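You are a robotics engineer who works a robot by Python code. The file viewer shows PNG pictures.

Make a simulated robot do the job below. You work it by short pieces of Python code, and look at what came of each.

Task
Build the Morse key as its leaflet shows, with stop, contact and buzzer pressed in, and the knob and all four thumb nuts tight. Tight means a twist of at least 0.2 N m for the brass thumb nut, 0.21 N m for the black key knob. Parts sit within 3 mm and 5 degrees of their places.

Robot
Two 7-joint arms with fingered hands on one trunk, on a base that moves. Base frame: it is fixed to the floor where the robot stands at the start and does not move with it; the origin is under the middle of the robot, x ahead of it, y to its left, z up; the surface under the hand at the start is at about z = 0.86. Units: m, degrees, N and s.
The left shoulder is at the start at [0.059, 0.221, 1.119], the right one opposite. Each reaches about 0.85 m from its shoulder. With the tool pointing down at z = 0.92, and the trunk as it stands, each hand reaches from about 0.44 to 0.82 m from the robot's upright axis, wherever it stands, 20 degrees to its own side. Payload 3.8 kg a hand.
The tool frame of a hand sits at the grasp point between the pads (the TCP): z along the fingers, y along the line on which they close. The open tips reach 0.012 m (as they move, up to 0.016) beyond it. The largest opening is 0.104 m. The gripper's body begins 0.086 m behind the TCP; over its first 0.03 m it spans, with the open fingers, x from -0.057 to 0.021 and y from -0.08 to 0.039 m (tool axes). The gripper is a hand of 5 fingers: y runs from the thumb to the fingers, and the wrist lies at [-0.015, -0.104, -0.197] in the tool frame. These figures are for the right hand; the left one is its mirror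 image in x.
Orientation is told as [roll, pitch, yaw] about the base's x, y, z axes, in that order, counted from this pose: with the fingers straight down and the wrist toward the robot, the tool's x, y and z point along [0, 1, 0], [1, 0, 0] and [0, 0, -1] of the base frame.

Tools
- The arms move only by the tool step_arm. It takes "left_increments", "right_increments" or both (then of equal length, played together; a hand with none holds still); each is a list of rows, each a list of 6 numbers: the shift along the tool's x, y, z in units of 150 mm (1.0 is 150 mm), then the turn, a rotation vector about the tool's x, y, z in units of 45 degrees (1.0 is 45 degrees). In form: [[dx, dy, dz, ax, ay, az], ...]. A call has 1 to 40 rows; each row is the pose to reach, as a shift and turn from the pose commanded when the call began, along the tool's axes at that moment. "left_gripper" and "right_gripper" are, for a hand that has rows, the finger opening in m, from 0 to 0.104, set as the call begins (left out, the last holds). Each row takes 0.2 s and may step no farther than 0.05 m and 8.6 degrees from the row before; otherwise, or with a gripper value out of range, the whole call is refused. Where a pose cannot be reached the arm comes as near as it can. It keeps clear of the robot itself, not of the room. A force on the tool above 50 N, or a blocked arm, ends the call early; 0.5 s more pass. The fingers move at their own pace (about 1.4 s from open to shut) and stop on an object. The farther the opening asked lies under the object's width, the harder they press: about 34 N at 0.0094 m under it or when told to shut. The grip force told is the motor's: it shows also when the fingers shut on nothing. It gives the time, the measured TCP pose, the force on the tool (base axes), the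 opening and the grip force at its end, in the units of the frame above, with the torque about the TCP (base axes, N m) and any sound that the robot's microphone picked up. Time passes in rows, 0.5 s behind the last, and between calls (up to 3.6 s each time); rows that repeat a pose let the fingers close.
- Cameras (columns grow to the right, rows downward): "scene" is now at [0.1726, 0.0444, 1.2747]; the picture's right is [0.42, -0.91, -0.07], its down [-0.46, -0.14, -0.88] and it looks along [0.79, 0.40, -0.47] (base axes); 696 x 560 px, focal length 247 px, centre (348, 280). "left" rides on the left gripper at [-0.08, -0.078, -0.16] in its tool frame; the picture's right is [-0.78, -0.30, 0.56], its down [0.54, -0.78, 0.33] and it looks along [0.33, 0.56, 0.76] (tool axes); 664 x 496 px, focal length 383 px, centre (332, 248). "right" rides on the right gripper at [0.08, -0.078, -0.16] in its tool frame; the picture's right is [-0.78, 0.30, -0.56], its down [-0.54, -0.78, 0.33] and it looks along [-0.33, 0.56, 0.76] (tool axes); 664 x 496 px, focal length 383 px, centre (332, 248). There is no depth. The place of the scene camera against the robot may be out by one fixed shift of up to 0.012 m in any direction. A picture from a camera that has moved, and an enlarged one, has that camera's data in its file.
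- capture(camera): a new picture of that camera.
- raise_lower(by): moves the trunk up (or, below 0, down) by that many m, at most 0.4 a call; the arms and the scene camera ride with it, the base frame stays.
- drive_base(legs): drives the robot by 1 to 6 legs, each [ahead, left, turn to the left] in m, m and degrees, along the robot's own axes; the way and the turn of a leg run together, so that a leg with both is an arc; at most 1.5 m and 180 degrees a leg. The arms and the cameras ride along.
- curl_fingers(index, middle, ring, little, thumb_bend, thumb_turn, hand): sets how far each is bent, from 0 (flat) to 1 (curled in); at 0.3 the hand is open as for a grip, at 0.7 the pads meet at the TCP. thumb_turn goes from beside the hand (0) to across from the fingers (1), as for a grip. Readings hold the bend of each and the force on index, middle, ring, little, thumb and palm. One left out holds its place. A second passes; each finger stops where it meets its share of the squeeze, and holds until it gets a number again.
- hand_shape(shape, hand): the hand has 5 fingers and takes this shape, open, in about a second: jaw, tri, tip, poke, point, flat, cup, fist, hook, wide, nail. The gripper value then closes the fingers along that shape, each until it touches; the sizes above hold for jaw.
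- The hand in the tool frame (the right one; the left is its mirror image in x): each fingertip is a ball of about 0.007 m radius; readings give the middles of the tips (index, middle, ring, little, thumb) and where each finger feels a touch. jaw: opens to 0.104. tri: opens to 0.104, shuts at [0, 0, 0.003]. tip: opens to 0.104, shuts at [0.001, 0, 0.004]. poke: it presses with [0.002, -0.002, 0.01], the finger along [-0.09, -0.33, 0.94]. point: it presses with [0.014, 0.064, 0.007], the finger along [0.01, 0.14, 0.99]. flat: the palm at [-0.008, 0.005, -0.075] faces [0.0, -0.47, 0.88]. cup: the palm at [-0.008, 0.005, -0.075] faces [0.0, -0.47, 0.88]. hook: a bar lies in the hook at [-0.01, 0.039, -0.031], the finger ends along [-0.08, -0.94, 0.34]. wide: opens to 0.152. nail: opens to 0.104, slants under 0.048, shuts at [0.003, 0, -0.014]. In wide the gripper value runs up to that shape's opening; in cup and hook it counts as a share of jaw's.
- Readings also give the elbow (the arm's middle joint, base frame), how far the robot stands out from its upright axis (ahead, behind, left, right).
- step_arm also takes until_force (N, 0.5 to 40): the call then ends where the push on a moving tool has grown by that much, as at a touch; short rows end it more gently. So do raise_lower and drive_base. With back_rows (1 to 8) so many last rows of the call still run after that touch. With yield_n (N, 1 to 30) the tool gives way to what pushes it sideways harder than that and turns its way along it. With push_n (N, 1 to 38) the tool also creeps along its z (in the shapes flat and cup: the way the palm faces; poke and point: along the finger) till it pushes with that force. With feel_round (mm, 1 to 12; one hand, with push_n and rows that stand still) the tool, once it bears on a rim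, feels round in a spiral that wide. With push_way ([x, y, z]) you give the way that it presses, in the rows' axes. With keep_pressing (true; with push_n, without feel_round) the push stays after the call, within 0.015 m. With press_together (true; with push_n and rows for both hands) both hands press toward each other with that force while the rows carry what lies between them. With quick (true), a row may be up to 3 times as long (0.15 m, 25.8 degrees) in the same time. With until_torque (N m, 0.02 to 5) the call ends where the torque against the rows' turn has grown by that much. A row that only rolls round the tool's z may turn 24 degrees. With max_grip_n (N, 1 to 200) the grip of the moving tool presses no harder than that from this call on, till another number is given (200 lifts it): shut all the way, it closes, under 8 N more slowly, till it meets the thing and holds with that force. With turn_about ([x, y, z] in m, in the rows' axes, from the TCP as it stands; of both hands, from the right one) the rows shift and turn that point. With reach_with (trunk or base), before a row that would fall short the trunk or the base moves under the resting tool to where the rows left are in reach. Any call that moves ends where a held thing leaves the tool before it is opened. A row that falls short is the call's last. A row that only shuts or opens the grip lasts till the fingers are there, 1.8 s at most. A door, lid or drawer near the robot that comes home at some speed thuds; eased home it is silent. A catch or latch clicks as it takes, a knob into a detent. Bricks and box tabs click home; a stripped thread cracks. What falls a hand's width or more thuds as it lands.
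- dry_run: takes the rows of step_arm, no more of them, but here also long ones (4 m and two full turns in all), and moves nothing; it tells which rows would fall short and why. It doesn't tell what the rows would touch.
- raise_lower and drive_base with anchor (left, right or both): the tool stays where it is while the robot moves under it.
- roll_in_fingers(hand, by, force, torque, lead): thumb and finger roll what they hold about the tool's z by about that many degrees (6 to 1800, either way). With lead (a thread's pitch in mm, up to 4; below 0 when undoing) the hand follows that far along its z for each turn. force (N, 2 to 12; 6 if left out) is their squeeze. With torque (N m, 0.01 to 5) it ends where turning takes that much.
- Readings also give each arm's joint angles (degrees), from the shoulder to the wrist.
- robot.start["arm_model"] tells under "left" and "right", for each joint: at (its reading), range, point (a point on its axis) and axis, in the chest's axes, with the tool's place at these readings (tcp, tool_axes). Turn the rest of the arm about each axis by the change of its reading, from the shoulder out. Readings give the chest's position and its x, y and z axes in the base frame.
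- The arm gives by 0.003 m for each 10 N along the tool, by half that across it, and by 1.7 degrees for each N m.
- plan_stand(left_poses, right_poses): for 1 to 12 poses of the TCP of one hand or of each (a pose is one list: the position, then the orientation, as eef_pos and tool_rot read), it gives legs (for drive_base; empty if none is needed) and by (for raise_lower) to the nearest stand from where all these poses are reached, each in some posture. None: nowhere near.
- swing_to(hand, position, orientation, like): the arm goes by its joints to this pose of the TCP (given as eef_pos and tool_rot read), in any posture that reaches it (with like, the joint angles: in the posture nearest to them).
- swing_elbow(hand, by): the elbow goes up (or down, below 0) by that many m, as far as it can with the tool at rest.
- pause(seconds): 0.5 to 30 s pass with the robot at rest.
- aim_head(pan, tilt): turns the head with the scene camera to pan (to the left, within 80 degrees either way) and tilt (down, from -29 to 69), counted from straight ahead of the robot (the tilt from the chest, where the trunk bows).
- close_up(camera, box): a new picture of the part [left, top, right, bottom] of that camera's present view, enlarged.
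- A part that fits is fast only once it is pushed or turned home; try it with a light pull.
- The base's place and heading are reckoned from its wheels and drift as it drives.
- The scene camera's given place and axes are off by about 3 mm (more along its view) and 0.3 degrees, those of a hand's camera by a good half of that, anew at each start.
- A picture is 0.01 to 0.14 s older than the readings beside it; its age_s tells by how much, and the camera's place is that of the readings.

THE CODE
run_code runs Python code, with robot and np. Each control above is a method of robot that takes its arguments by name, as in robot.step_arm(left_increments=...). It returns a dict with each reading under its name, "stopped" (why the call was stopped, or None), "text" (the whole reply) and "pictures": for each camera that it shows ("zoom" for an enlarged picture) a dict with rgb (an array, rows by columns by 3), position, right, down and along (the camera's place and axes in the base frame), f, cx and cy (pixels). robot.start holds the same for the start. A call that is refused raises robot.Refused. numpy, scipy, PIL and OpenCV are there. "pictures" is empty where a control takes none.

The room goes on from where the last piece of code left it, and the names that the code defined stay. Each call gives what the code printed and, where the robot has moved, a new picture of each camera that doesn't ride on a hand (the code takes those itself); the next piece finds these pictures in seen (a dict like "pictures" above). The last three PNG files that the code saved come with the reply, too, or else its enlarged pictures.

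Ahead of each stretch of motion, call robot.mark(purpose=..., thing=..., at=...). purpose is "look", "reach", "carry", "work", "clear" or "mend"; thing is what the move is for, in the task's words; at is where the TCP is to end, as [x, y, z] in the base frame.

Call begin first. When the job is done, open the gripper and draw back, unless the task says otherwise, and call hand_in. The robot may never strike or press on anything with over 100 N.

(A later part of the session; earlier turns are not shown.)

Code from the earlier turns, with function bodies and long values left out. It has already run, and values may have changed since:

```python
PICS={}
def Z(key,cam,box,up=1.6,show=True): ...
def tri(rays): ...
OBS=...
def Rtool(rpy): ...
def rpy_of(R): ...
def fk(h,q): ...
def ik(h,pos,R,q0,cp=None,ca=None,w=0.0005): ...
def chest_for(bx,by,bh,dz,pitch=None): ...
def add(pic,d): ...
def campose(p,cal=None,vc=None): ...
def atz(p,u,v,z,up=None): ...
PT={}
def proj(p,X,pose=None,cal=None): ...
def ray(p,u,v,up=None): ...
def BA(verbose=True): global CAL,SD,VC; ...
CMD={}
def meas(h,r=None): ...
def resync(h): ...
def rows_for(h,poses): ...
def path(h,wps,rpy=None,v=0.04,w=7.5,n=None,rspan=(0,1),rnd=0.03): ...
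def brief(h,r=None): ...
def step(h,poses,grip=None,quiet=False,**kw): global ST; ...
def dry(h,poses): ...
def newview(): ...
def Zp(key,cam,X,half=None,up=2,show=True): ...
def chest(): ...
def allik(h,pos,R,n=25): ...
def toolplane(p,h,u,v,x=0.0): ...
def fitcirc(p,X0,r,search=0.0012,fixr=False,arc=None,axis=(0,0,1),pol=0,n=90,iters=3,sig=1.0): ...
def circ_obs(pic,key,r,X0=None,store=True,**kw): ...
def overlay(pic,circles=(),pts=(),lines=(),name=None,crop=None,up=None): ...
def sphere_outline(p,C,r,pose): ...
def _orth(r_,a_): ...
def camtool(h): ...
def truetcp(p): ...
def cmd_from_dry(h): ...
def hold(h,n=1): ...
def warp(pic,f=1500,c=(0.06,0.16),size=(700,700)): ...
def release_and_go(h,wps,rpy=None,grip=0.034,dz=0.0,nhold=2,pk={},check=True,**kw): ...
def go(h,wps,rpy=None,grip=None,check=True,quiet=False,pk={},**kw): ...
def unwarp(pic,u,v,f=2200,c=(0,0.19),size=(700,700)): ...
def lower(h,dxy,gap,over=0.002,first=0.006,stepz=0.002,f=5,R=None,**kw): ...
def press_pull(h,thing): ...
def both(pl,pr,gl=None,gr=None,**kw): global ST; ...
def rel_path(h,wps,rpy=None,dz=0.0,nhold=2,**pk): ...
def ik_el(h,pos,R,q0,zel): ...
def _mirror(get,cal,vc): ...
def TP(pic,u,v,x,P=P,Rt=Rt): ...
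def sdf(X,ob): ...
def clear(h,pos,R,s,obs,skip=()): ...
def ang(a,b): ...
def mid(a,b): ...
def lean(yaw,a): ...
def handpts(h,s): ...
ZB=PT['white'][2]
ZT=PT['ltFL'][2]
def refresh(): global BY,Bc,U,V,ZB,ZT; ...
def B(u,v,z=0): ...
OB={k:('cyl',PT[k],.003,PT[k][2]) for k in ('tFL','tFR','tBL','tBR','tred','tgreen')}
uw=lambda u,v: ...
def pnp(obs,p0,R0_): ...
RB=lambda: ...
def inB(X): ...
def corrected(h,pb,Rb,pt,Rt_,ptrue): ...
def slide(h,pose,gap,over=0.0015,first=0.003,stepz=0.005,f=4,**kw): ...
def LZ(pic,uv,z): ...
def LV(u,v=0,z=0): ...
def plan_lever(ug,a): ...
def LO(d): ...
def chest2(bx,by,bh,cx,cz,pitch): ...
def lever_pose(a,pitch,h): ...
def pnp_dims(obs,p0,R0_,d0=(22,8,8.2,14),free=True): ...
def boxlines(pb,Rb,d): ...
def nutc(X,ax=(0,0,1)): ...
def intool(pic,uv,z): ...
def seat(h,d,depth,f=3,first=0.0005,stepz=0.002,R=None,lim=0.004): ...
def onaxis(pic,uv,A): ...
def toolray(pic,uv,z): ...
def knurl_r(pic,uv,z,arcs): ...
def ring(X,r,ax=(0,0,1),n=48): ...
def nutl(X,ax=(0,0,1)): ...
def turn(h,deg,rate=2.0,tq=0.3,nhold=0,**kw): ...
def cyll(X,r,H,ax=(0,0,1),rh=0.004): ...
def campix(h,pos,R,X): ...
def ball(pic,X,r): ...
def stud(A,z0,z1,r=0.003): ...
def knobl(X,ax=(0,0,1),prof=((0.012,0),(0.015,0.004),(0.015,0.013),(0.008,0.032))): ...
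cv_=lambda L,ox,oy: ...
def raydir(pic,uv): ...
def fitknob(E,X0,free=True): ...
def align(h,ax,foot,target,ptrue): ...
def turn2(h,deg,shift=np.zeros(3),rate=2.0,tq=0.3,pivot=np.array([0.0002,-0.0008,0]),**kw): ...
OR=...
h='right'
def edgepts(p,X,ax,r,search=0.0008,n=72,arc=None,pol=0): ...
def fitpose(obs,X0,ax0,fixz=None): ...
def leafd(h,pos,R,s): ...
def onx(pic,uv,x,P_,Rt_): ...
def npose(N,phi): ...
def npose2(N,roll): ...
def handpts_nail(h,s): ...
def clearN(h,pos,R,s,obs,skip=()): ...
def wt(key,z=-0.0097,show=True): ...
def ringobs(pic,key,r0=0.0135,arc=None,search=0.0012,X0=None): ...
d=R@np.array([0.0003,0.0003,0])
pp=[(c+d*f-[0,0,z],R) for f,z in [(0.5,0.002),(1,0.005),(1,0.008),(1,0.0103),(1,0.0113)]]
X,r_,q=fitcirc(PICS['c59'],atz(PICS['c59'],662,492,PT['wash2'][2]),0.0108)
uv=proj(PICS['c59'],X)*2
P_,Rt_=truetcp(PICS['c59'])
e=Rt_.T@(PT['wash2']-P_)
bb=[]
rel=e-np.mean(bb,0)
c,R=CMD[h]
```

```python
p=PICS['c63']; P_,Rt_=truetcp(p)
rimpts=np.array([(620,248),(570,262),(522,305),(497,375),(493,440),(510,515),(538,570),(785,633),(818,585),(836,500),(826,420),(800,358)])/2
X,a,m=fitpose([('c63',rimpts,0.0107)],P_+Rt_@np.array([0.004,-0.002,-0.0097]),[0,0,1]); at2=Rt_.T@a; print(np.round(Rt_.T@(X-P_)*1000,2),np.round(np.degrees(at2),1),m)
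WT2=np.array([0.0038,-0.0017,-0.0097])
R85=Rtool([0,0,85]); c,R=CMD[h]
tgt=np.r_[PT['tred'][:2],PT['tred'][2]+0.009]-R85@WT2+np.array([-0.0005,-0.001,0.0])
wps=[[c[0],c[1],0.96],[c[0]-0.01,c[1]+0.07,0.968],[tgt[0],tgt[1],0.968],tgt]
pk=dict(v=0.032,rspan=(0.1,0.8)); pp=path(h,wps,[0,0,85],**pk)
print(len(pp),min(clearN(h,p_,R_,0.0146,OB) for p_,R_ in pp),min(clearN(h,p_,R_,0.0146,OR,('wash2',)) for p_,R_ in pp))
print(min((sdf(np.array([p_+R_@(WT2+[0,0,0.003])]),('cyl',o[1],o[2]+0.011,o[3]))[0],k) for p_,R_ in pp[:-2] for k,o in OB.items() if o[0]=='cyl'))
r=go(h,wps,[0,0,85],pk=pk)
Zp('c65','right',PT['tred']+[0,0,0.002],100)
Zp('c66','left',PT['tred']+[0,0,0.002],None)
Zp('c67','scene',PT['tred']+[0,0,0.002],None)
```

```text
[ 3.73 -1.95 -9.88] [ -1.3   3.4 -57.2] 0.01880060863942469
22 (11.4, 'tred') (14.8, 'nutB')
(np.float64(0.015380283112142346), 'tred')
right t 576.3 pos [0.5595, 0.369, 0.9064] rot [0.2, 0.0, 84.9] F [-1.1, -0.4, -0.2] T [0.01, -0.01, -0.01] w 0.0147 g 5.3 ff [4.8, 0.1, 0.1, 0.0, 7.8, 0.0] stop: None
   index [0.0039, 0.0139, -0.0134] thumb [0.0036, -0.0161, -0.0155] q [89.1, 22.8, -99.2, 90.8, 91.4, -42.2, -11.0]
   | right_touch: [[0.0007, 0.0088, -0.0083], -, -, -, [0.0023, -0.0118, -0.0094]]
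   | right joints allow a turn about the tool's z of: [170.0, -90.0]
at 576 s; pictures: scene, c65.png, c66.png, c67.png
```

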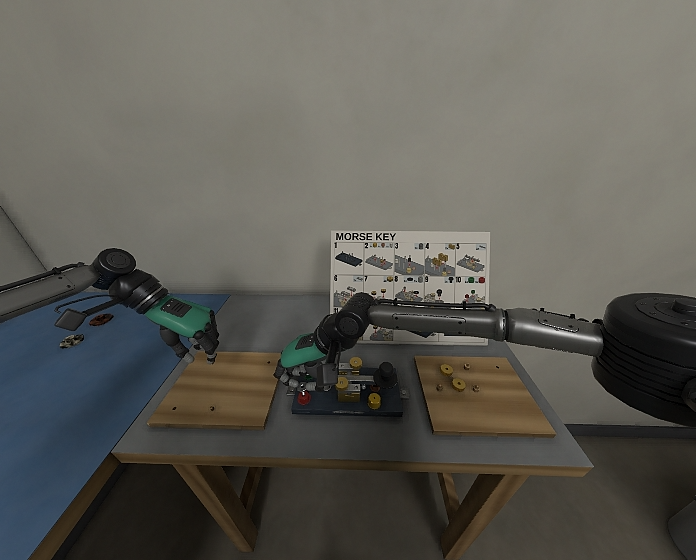

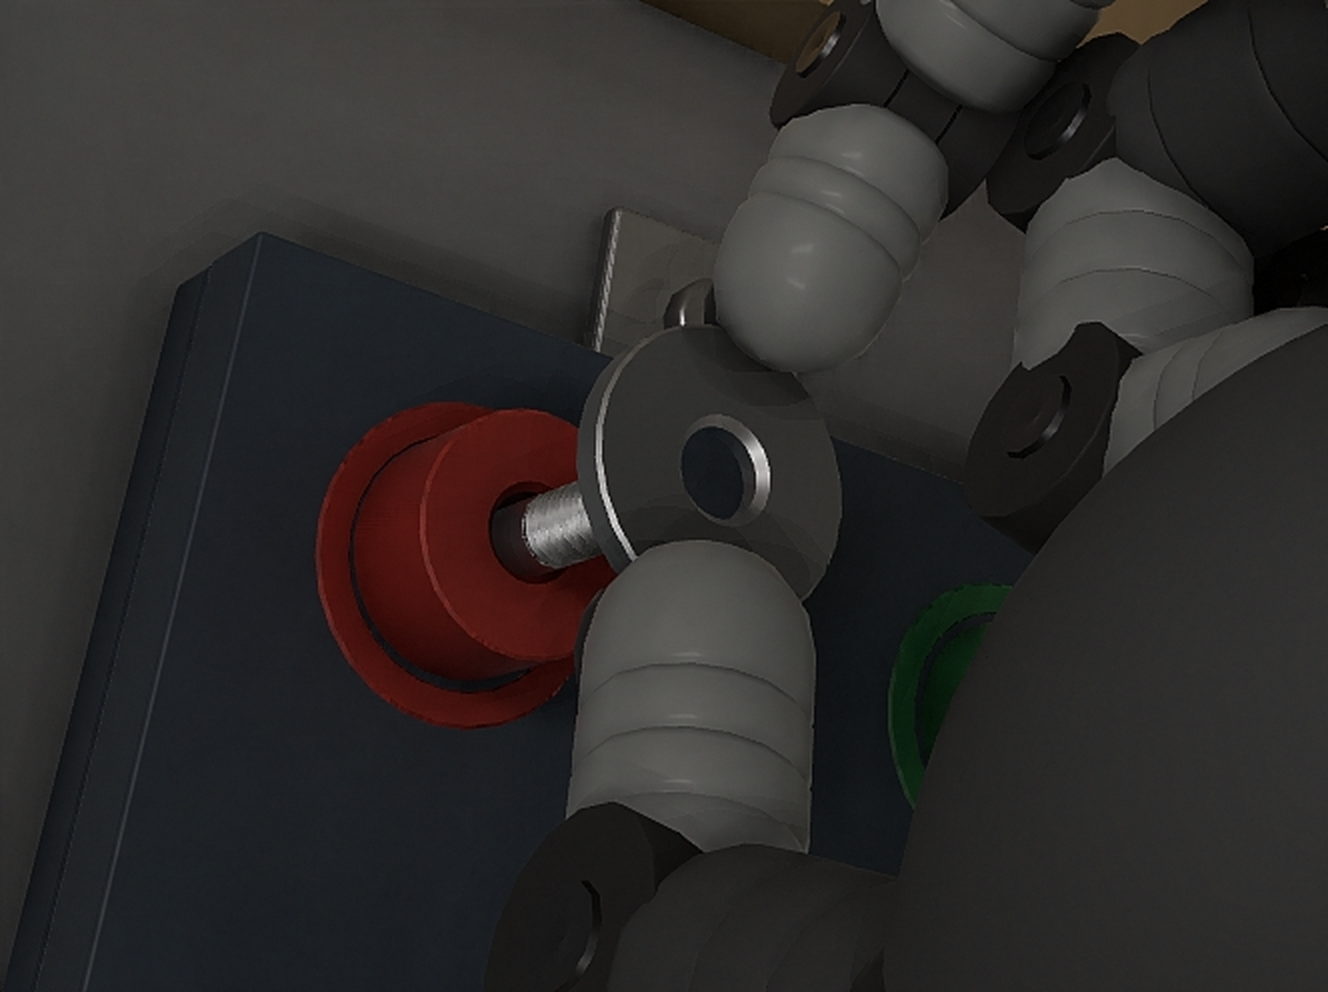

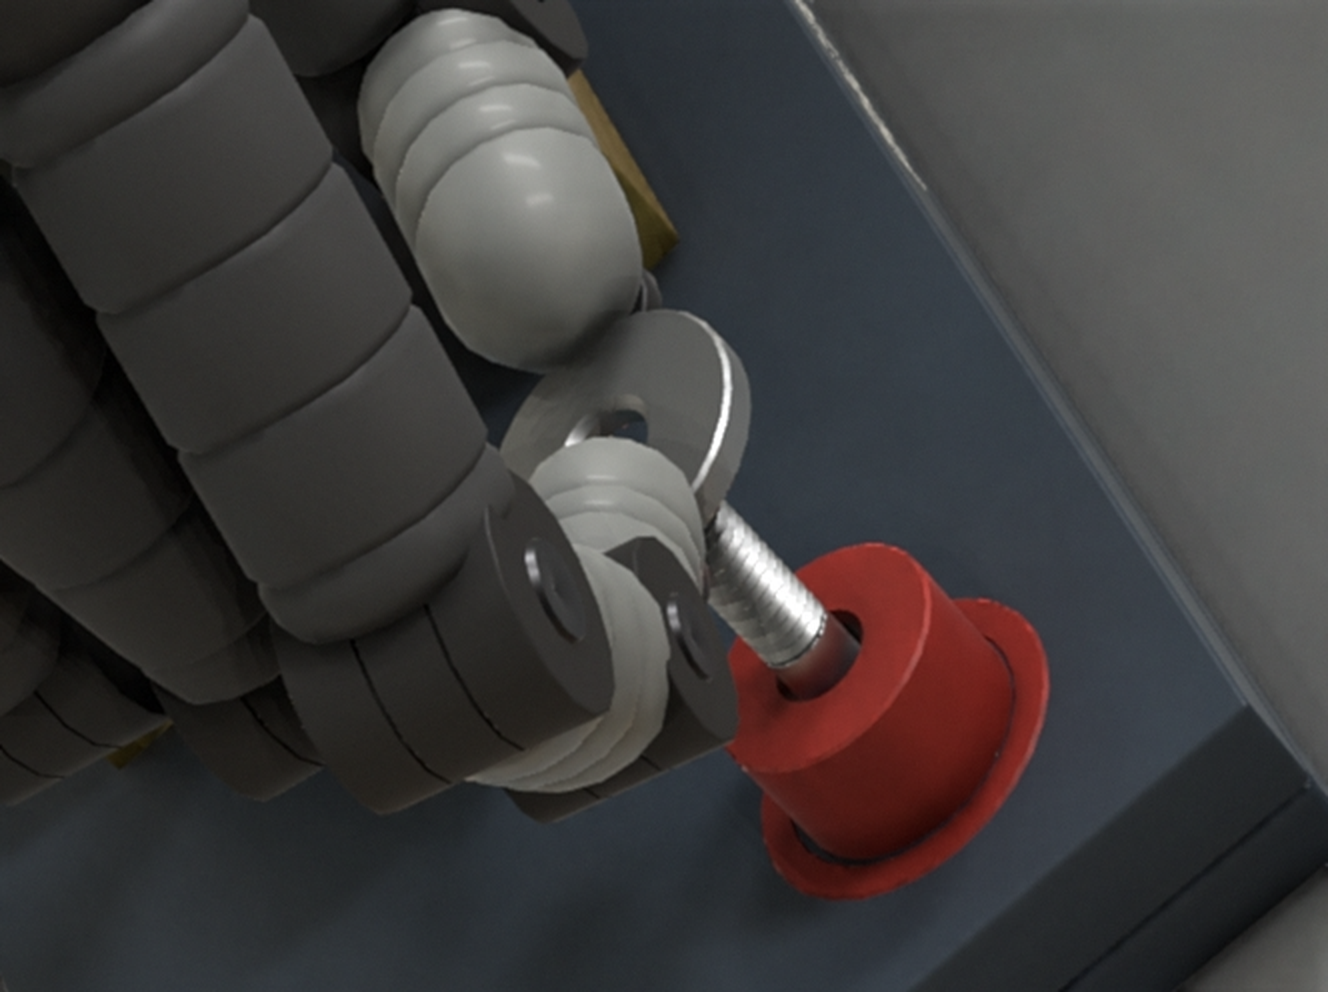

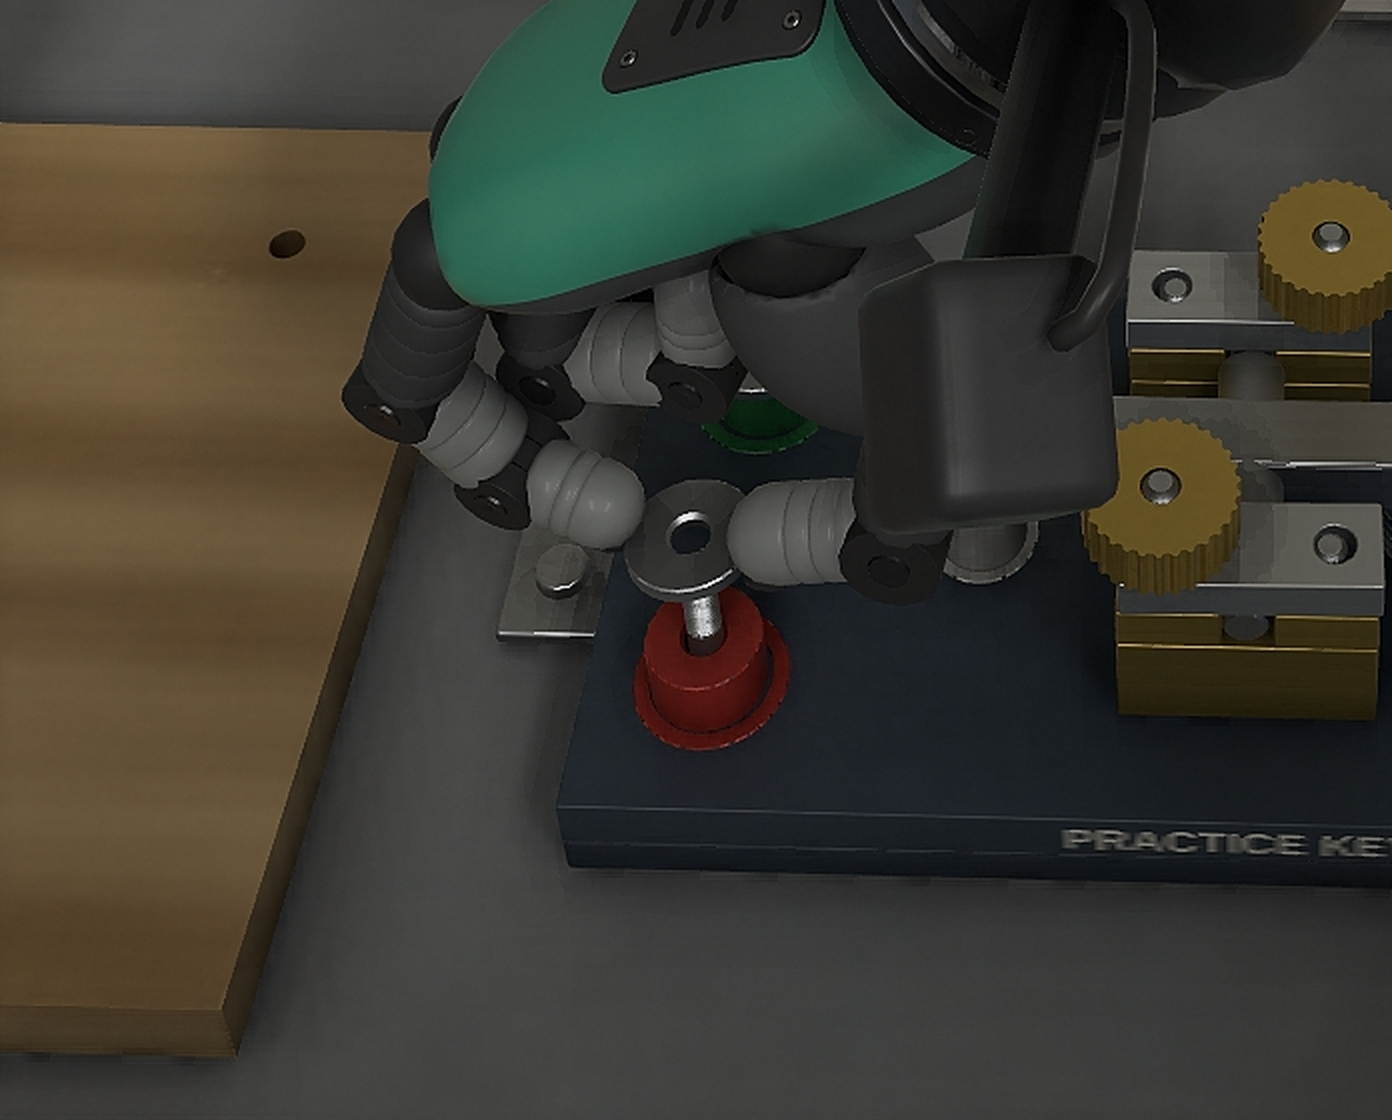

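```python
o1=ringobs('c65','red',arc=[(100,290)],X0=atz(PICS['c65'],463,563,PT['red'][2])); o2=ringobs('c66','red',arc=[(70,230)]); o3=ringobs('c67','red',arc=[(90,300)])
add('c65',{'red':o1,'cFL':(261,232)}); add('c66',{'red':o2,'cFL':(1247,707)}); add('c67',{'red':o3,'cFL':(557,806)})
X1=atz(PICS['c65'],726,470,0.916); X1,r_,q=fitcirc(PICS['c65'],X1,0.0039,search=0.0005); uv1=proj(PICS['c65'],X1)*2; print(uv1,r_,q)
OBS.pop('wg',None); PT['wr']=X1.copy(); add('c65',{'wr':tuple(uv1)}); add('c67',{'wr':(689,534)}); add('c66',{'wr':(605,440)})
BA(False); refresh()
P_,Rt_=truetcp(PICS['c65']); print('tri',PT['wr']-PT['tred'],Rt_.T@(PT['wr']-P_),'tcp-cmd',P_-CMD[h][0])
aw_=Rt_@at2
overlay('c66',lines=cyll(PT['wr'],0.0108,0.003,aw_,0.0039),pts=[PT['tred']],crop=(400,250,1100,900)); overlay('c67',lines=cyll(PT['wr'],0.0108,0.003,aw_,0.0039),crop=(500,400,900,800))
```

```text
c65 red [0.4  0.72 0.  ] 13.5 0.98
c66 red [ 0.23 -0.3   0.  ] 13.5 0.97
c67 red [-0.02  0.05  0.  ] 13.5 0.77
[726.1331 468.8866] 0.0037649103990777515 0.6333333333333333
tri [0.0001 0.0002 0.0089] [ 0.0037 -0.0023 -0.0104] tcp-cmd [ 0.0006  0.0019 -0.0008]
at 576 s; pictures: c66_o.png, c67_o.png
```

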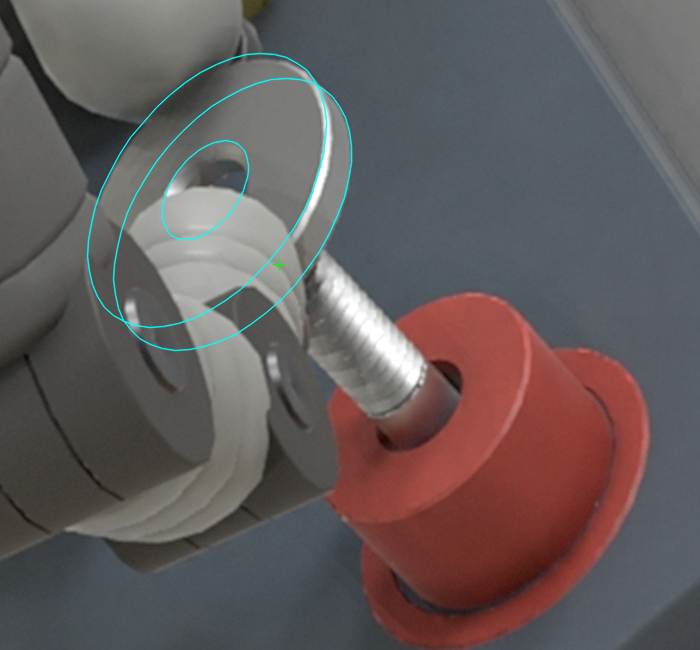

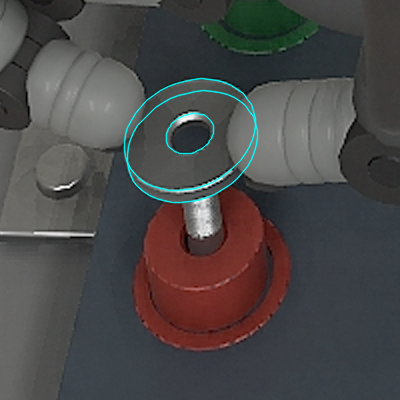

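```python
d=-(PT['wr']-PT['tred'])
print(clearN(h,CMD[h][0]-[0,0,0.025],CMD[h][1],0.0215,OB,('rcol','tred','board')))
r=seat(h,d,0.0255,f=2.5,first=0.002,stepz=0.0025)
Zp('c68','right',PT['red']+[0,0,0.015],100)
Zp('c69','left',PT['red']+[0,0,0.015],None)
```

```text
(9.1, 'tgreen')
right t 579.2 pos [0.5594, 0.3677, 0.8836] rot [0.2, 0.0, 84.9] F [-0.2, 0.8, -0.1] T [-0.02, 0.0, 0.0] w 0.0154 g 4.3 ff [4.9, 0.0, 0.0, 0.1, 9.5, 0.0] stop: stopped in row 11 (right hand): the force on the tool changed by as much as was asked; the commanded pose now lies on the row's line, as far along as the tool got
   index [0.0038, 0.0141, -0.0139] thumb [0.0031, -0.0174, -0.0142] q [86.6, 22.3, -99.9, 89.4, 89.7, -40.5, -11.7]
   | right_touch: [[0.0025, 0.0089, -0.008], -, -, -, [0.0035, -0.0113, -0.0097]]
   | right joints allow a turn about the tool's z of: [170.0, -80.0]
   | stopped in row 11 (right hand): the force on the tool changed by as much as was asked; the commanded pose now lies on the row's line, as far along as the tool got
cmd [0.5596 0.3678 0.8838] went down mm 22.6
at 579 s; pictures: scene, c68.png, c69.png
```

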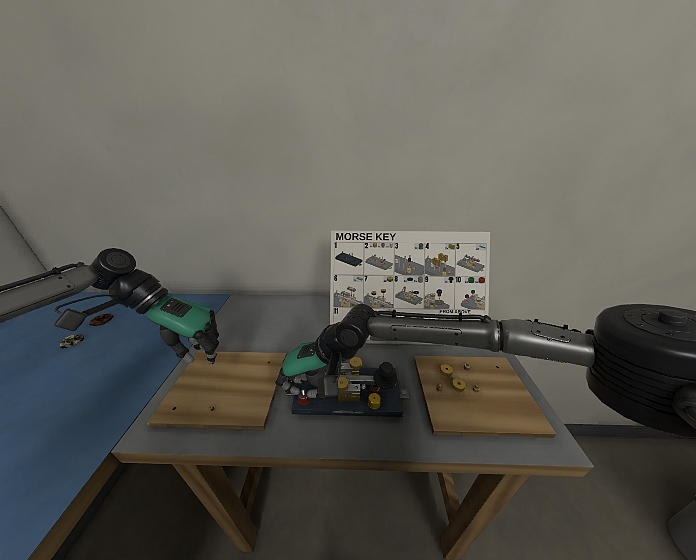

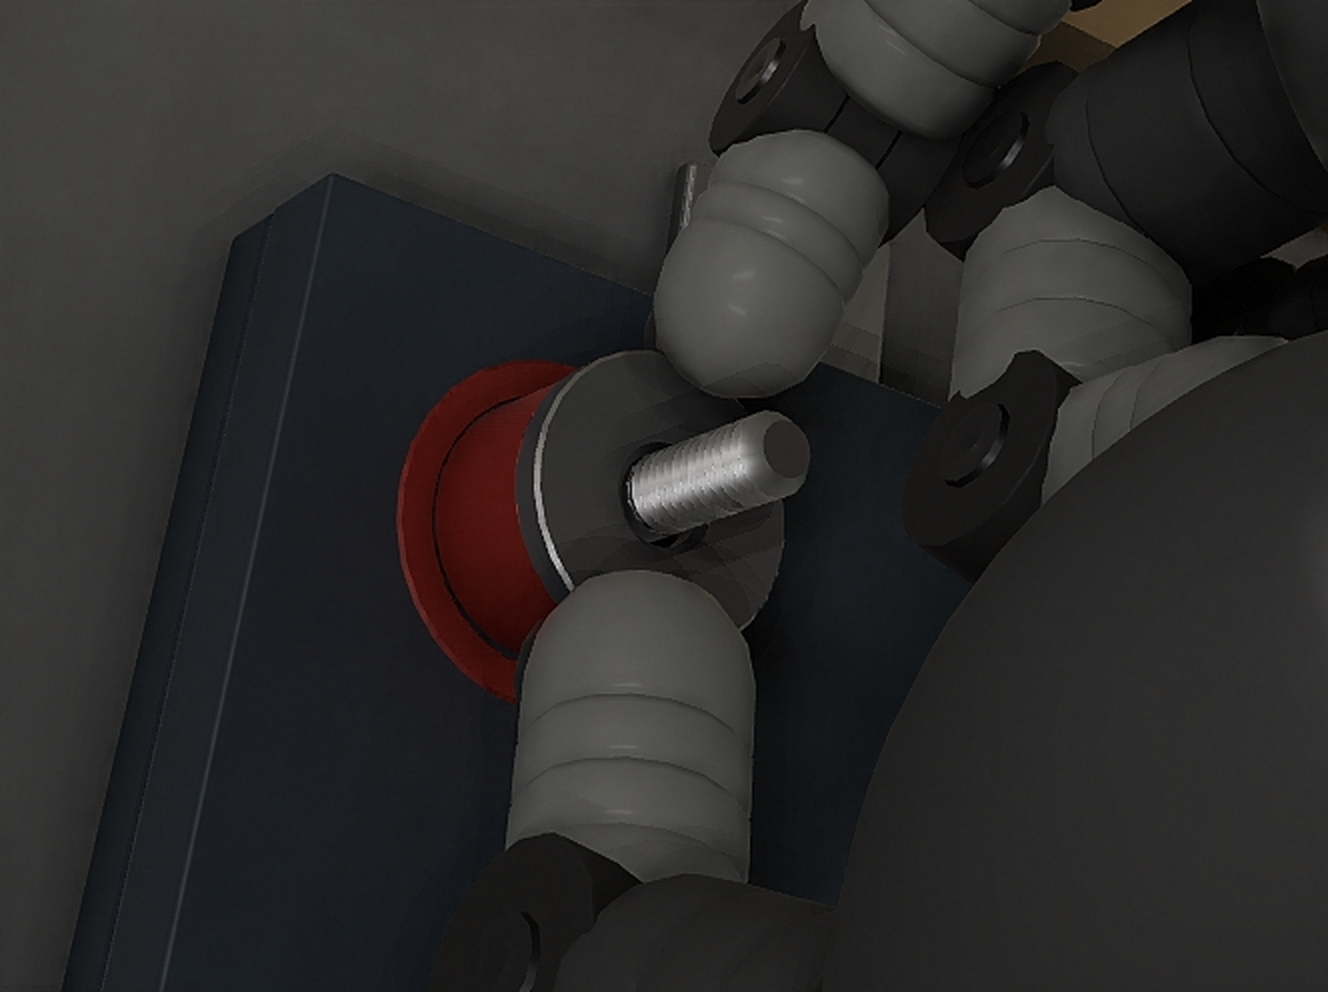

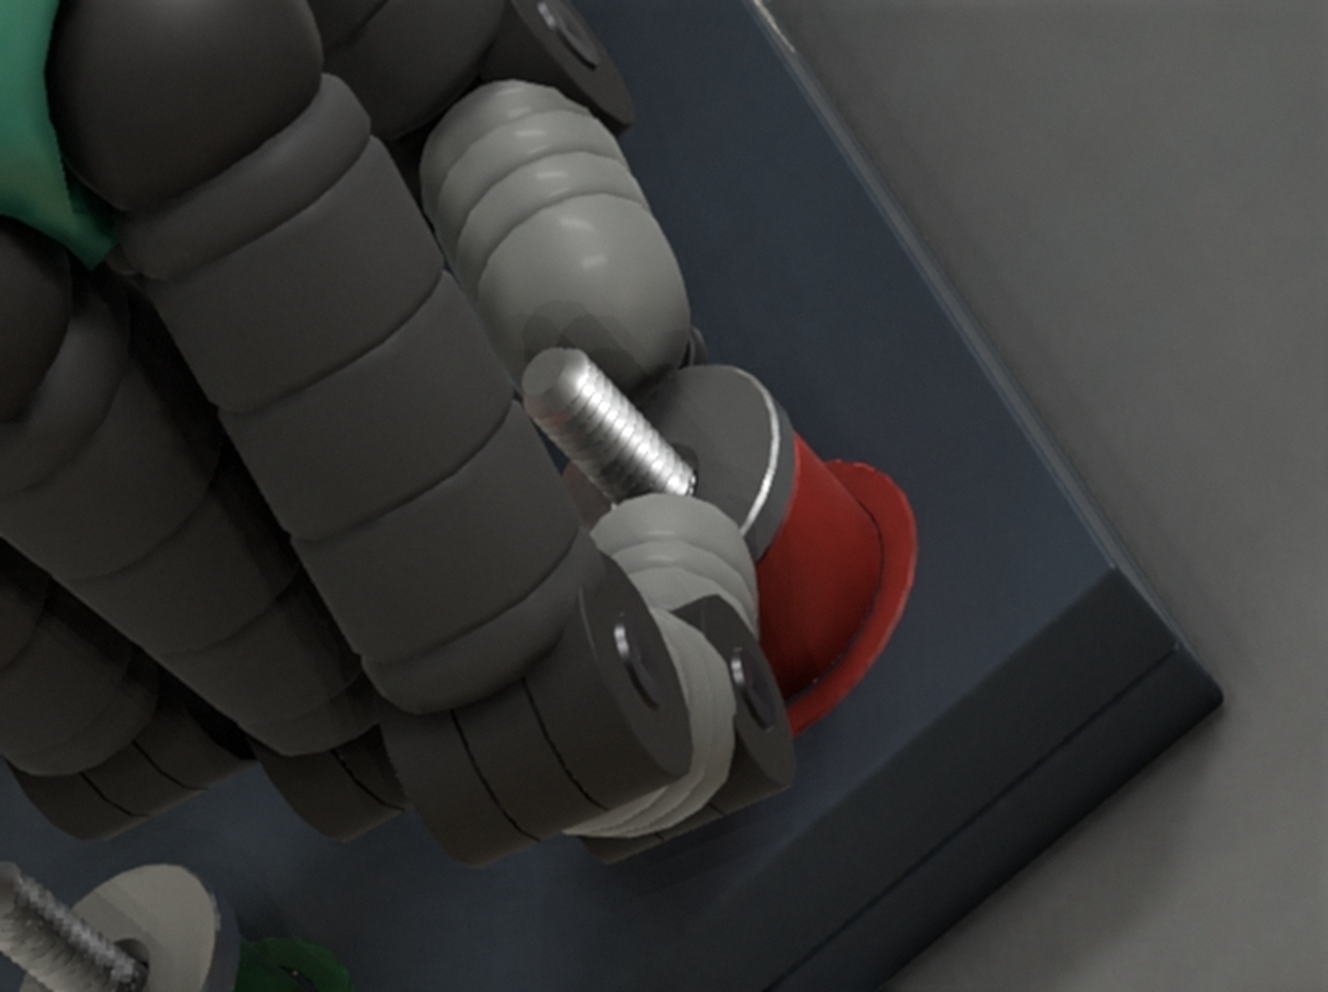

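```python
OB['rwash']=('cyl',PT['red'].copy(),0.011,ZB+0.015); OR['wash2']=('cyl',PT['wash2'].copy(),0.0065,ZT+0.0125)
OBn=dict(OB); OBn['gnut']=('cyl',PT['green'].copy(),0.013,ZB+0.029); OBn['rnut']=('cyl',PT['red'].copy(),0.013,ZB+0.029)
for y in range(-30,160,10):
    R_=Rtool([0,0,y]); row=[]
    for nm,skip in (('tgreen',('gcol','tgreen','gwash','gnut','board')),('tred',('rcol','tred','rwash','rnut','board'))):
        pos=np.r_[PT[nm][:2],ZB+0.027]; row+=[clear(h,pos,R_,0.018,OBn,skip),clear(h,pos,R_,0.025,OBn,skip)]
    row+=[clear(h,np.r_[PT[k][:2],0.8875],R_,0.025,OR,(k,)) for k in ('nutA','nutB')]
    print(y,[(float(a),b) for a,b in row])
```

```text
-30 [(9.7, 'weight'), (9.7, 'weight'), (8.0, 'weight'), (7.0, 'lever'), (6.9, 'wash1'), (12.8, 'nutA')]
-20 [(9.6, 'weight'), (9.6, 'weight'), (8.3, 'weight'), (8.3, 'weight'), (6.8, 'wash1'), (8.1, 'nutA')]
-10 [(10.6, 'weight'), (8.7, 'rnut'), (6.7, 'weight'), (6.7, 'weight'), (4.5, 'nutB'), (3.5, 'nutA')]
0 [(12.4, 'rnut'), (6.2, 'rnut'), (5.9, 'weight'), (5.9, 'weight'), (-0.0, 'nutB'), (-0.7, 'nutA')]
10 [(11.9, 'rnut'), (5.6, 'rnut'), (6.5, 'weight'), (6.5, 'weight'), (-4.0, 'nutB'), (-4.2, 'nutA')]
20 [(12.8, 'rnut'), (7.0, 'rnut'), (8.8, 'weight'), (8.8, 'weight'), (-6.6, 'nutB'), (-6.3, 'nutA')]
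30 [(12.0, 'weight'), (10.0, 'weight'), (10.0, 'weight'), (10.0, 'weight'), (-7.2, 'nutB'), (-6.5, 'nutA')]
40 [(7.1, 'weight'), (3.3, 'weight'), (9.6, 'weight'), (9.6, 'weight'), (-5.7, 'nutB'), (-4.5, 'nutA')]
50 [(3.1, 'weight'), (-2.6, 'weight'), (9.7, 'weight'), (9.7, 'weight'), (-2.4, 'nutB'), (-1.0, 'nutA')]
60 [(0.8, 'weight'), (-6.4, 'weight'), (11.0, 'weight'), (11.0, 'weight'), (1.7, 'nutB'), (3.2, 'nutA')]
70 [(0.8, 'weight'), (-6.3, 'weight'), (14.2, 'weight'), (14.2, 'weight'), (6.5, 'nutB'), (0.6, 'wash2')]
80 [(3.1, 'weight'), (-2.2, 'weight'), (18.8, 'weight'), (18.8, 'weight'), (11.3, 'nutB'), (-2.7, 'wash2')]
90 [(6.9, 'weight'), (3.8, 'weight'), (16.3, 'weight'), (15.5, 'weight'), (13.4, 'disc'), (-4.1, 'wash2')]
100 [(11.8, 'weight'), (10.5, 'weight'), (11.0, 'weight'), (8.7, 'weight'), (9.8, 'disc'), (-2.8, 'wash2')]
110 [(17.2, 'weight'), (17.3, 'weight'), (6.2, 'weight'), (2.1, 'weight'), (8.0, 'disc'), (0.5, 'wash2')]
120 [(22.8, 'weight'), (24.1, 'weight'), (2.5, 'weight'), (-3.5, 'weight'), (8.5, 'disc'), (4.4, 'wash1')]
130 [(27.6, 'rnut'), (27.0, 'rnut'), (0.6, 'weight'), (-6.8, 'weight'), (11.0, 'disc'), (8.2, 'wash1')]
140 [(23.7, 'rnut'), (22.2, 'rnut'), (1.1, 'weight'), (-5.7, 'weight'), (10.7, 'wash1'), (12.5, 'wash1')]
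150 [(20.1, 'rnut'), (17.7, 'rnut'), (3.7, 'weight'), (-1.1, 'weight'), (9.4, 'wash1'), (13.3, 'nutA')]
at 579 s; pictures: none, as the robot has not moved
```

```python
c,R=CMD[h]; R88=Rtool([0,0,88])
top=np.r_[PT['nutA'][:2]-[0.001,0.0005],0.935]; hov=np.r_[top[:2],0.902]
wps=[[c[0],c[1],0.962],[top[0]-0.02,top[1]+0.05,0.962],top]
pp=rel_path(h,wps,[0,0,88],nhold=2,v=0.04)
print(len(pp),min(clearN(h,p_,R_,0.0215,OB,('rwash','rcol','tred','board')) for p_,R_ in pp),clear(h,top,R88,0.06,OR),clear(h,top,R88,0.06,OB),leafd(h,top,R88,0.06),leafd(h,hov-[0,0,0.015],R88,0.025))
t=robot.dry_run(right_increments=rows_for(h,pp+[(hov-[0,0,0.015],R88)]))['text']; print(t[:60])
if t.startswith('every row'):
    robot.mark(purpose='reach',thing='third thumb nut',at=list(map(float,np.r_[PT['nutA'][:2],0.888])))
    r=step(h,pp,grip=0.031,quiet=True)
    ST=robot.hand_shape(shape='tip',hand='right')
    r=step(h,rel_path(h,[hov],nhold=2,v=0.009),grip=0.034)
    Zp('c70','right',PT['nutA'],120); Zp('c71','scene',PT['nutA']+[0,0.0,0.01],None); Zp('c72','left',PT['green']+[-0.03,0,0.015],None)
```

```text
17 (9.2, 'nutF') (np.float64(38.7), 'disc') (np.float64(67.4), 'board') (np.float64(92.6), 97) (np.float64(68.8), 97)
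every row is in reach
right fingertips at the last pose, as 
right t 588.0 pos [0.6671, 0.0651, 0.9008] rot [0.0, 0.3, 88.1] F [0.1, 0.2, 0.1] T [-0.01, 0.0, 0.01] w 0.0352 g 0.2 ff [0.0, 0.0, 0.1, 0.0, 0.1, 0.0] stop: None
   index [0.0004, 0.0242, 0.0039] thumb [0.0004, -0.0249, 0.004] q [80.4, 55.7, -87.0, 80.7, 117.0, -60.8, -65.7]
   | right joints allow a turn about the tool's z of: [210.0, -110.0]
at 588 s; pictures: scene, c70.png, c71.png, c72.png
```

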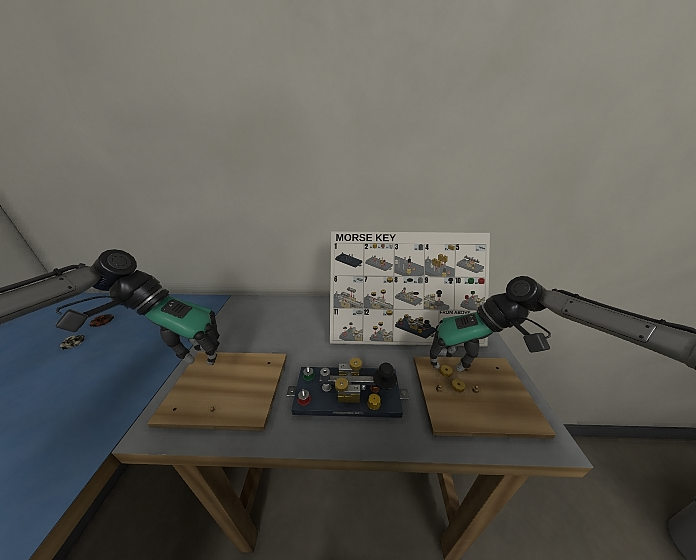

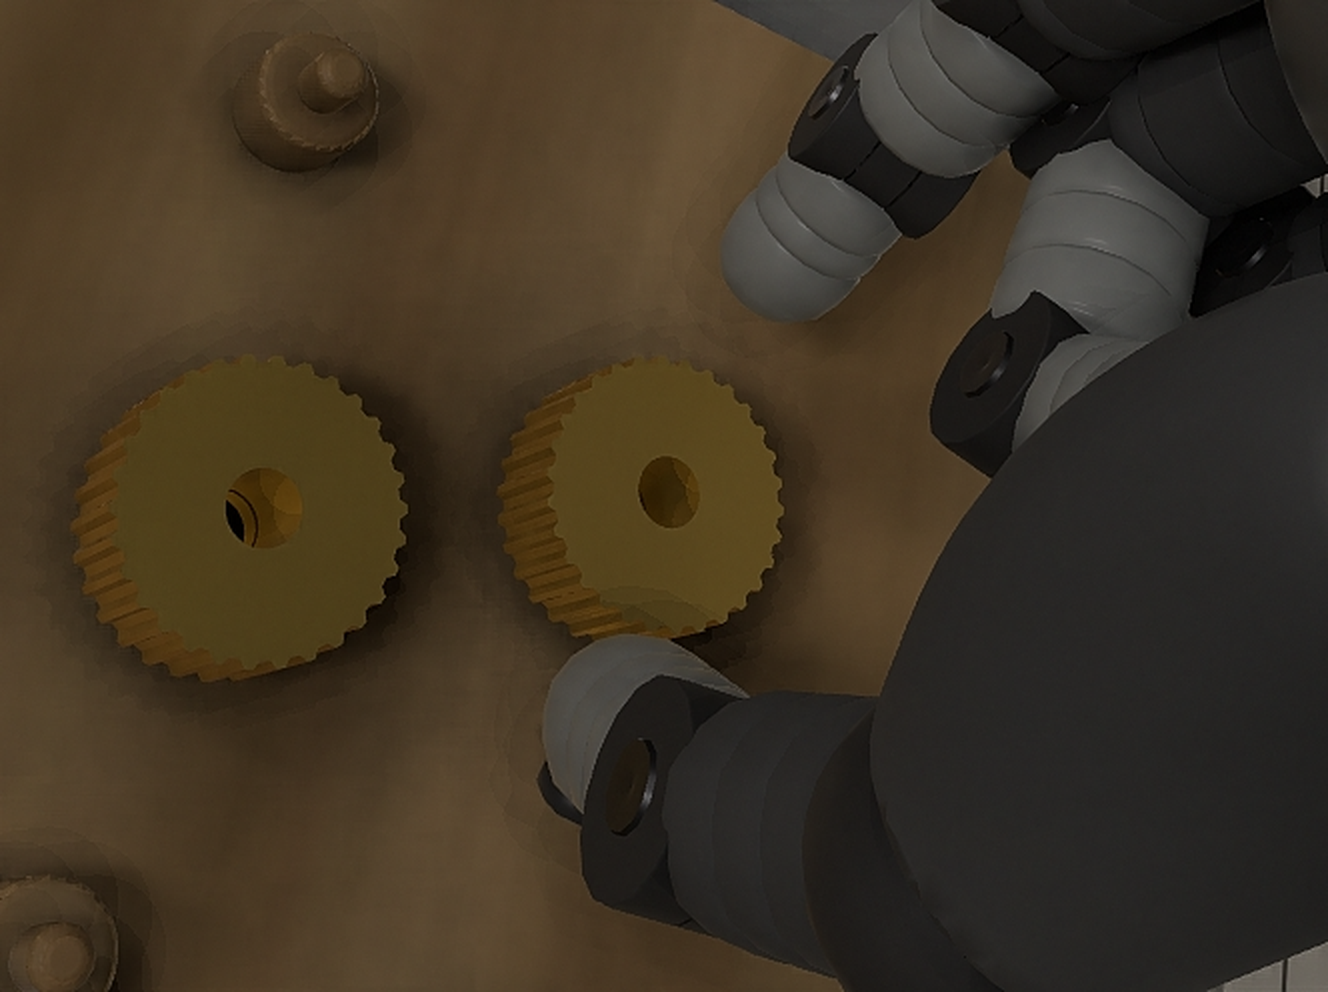

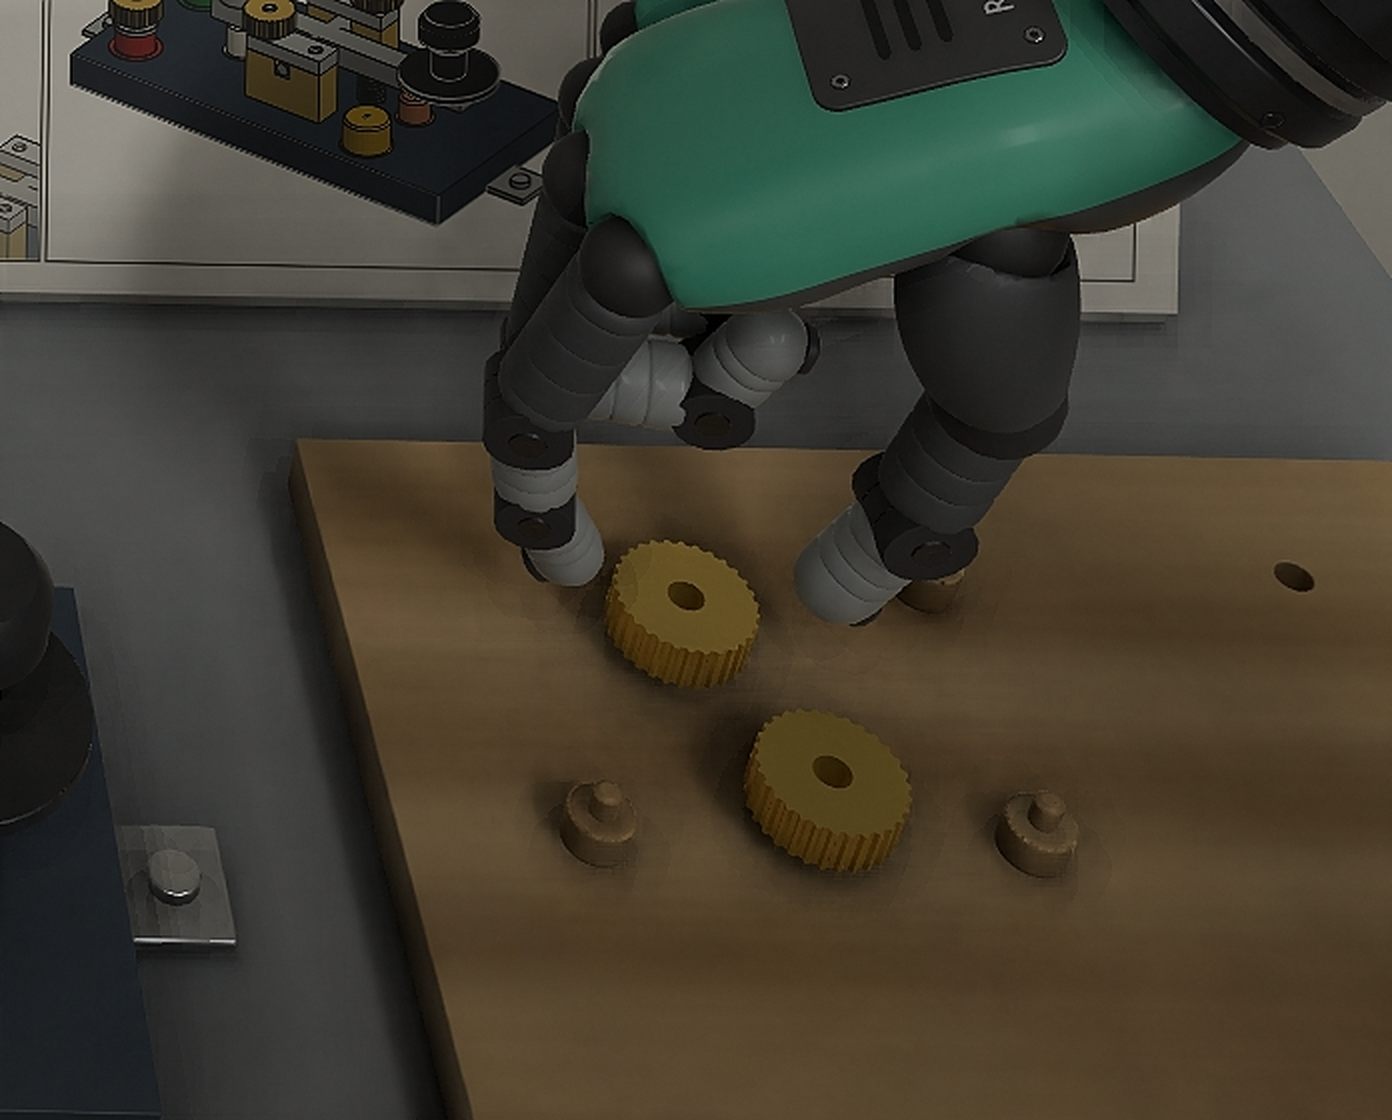

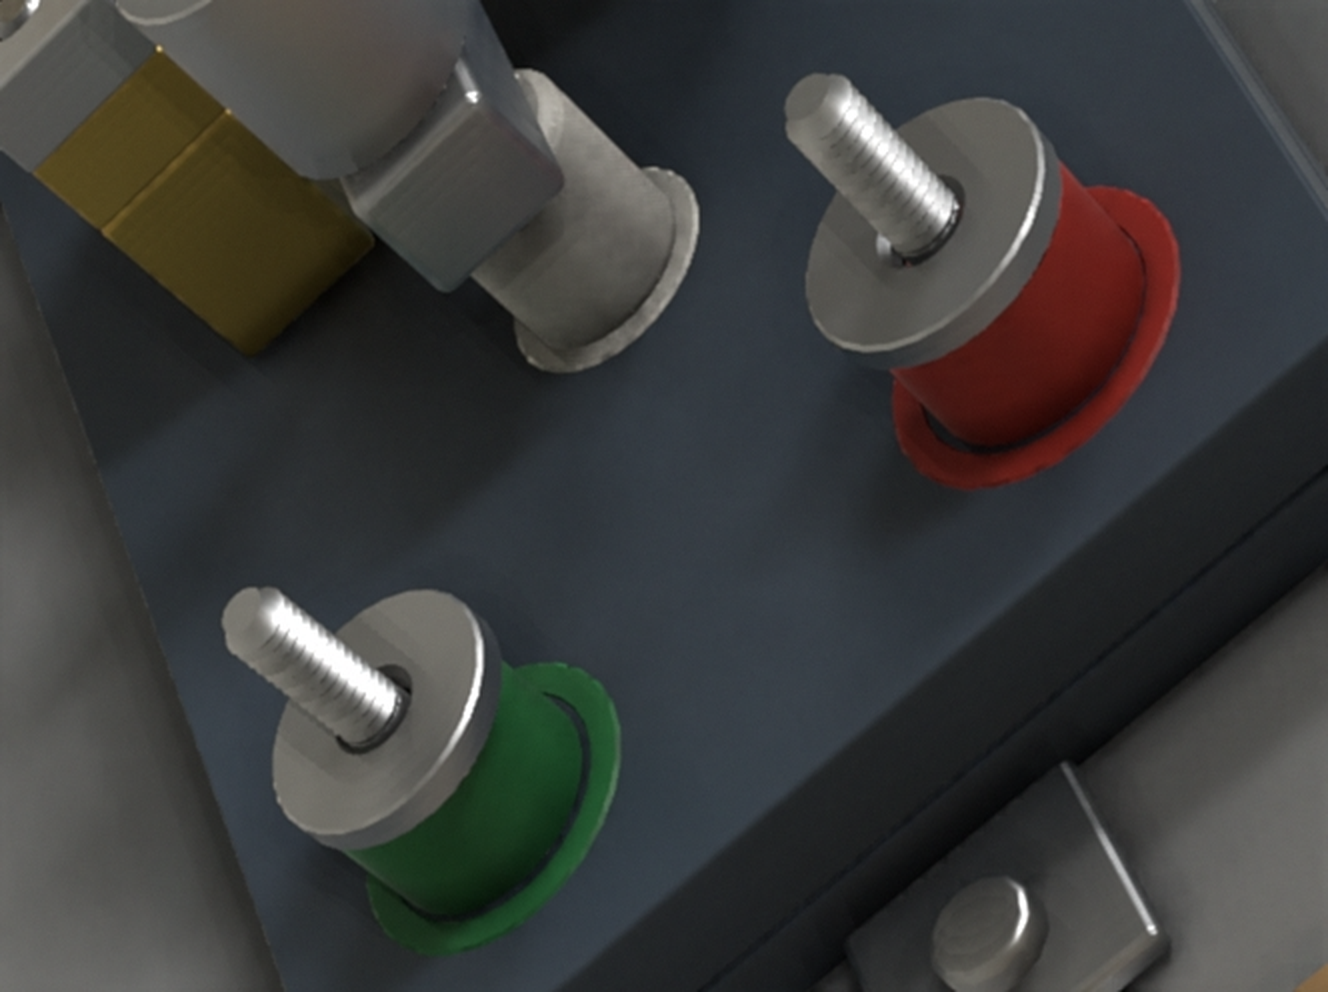

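```python
add('c70',{'nutA':(669,492),'nutB':(264,508)}); add('c71',{'nutA':(686,596),'nutB':(832,772),'rtBL':(298,439)})
BA(False); refresh()
P_,Rt_=truetcp(PICS['c70']); e=Rt_.T@(PT['nutA']-P_); print('tcp',P_,'cmd',CMD[h][0],'in tool',e)
print('index',intool('c70',(786,257),0.0039)[1],'thumb',intool('c70',(622,714),0.004)[1])
for nm,a,b in [('iball',(786,257),(568,552)),('tball',(622,714),(838,580))]:
    Xb,er=tri([ray(PICS['c70'],*a),ray(PICS['c71'],*b)])[:2]; print(nm,np.round(Rt_.T@(Xb-P_)*1000,1),np.round(er[0]*1000,2))
overlay('c70',pts=[P_+Rt_@np.array(ST['right_fingertips'][i]) for i in (0,4)]+[PT['nutA']],crop=(400,150,1000,850))
```

```text
tcp [0.6681 0.0666 0.9013] cmd [0.6674 0.065  0.902 ] in tool [-0.0003 -0.001   0.0137]
index [0.0011 0.022  0.0039] thumb [ 0.0015 -0.025   0.004 ]
iball [ 1.  22.3  4.6] 0.2
tball [  2.3 -25.6   1.5] 0.45
at 588 s; pictures: c70_o.png
```

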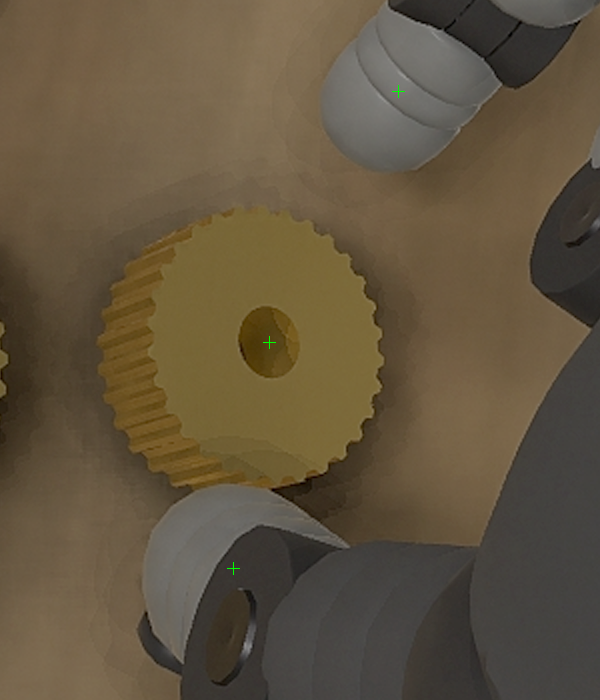

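```python
c,R=CMD[h]; d=R@np.array([-0.0009,0.0003,0])
pp=[(c+d*f-[0,0,z],R) for f,z in [(0.5,0.002),(1,0.006),(1,0.0095),(1,0.012),(1,0.0132)]]
r=step(h,pp,until_force=2.5)
if r['stopped']: CMD[h]=(CMD[h][0],R); CMD[h]=(cmd_from_dry(h),R)
def nt(key,z=0.0005,show=True,x0=(0.0005,-0.0013)):
    Zp(key,'right',meas(h)[0]+CMD[h][1]@[x0[0],x0[1],z],70,show=show)
    p=PICS[key]; P_,Rt_=truetcp(p); X0=P_+Rt_@np.array([x0[0],x0[1],z])
    Xh,rh,qh=fitcirc(p,X0,0.0033,search=0.0016,iters=4); e=Rt_.T@(Xh-P_)
    print(key,'hole in tool',np.round(e*1000,2),round(rh*1000,2),round(qh,2),'uv',np.round(proj(p,Xh)*2,1)); return e
e=nt('c73')
```

```text
right t 589.5 pos [0.6687, 0.0648, 0.8893] rot [0.0, 0.3, 88.1] F [-0.4, 0.8, 0.5] T [-0.02, -0.02, -0.02] w 0.0352 g 0.0 ff [0.0, 0.0, 0.0, 0.0, 0.1, 0.0] stop: None
   index [0.0004, 0.0242, 0.0039] thumb [0.0004, -0.0249, 0.004] q [79.0, 54.9, -86.9, 79.4, 116.9, -60.0, -67.0]
   | right joints allow a turn about the tool's z of: [210.0, -110.0]
c73 hole in tool [ 1.28 -0.73  0.49] 3.38 1.0 uv [686.2 473.5]
at 590 s; pictures: scene, c73.png
```

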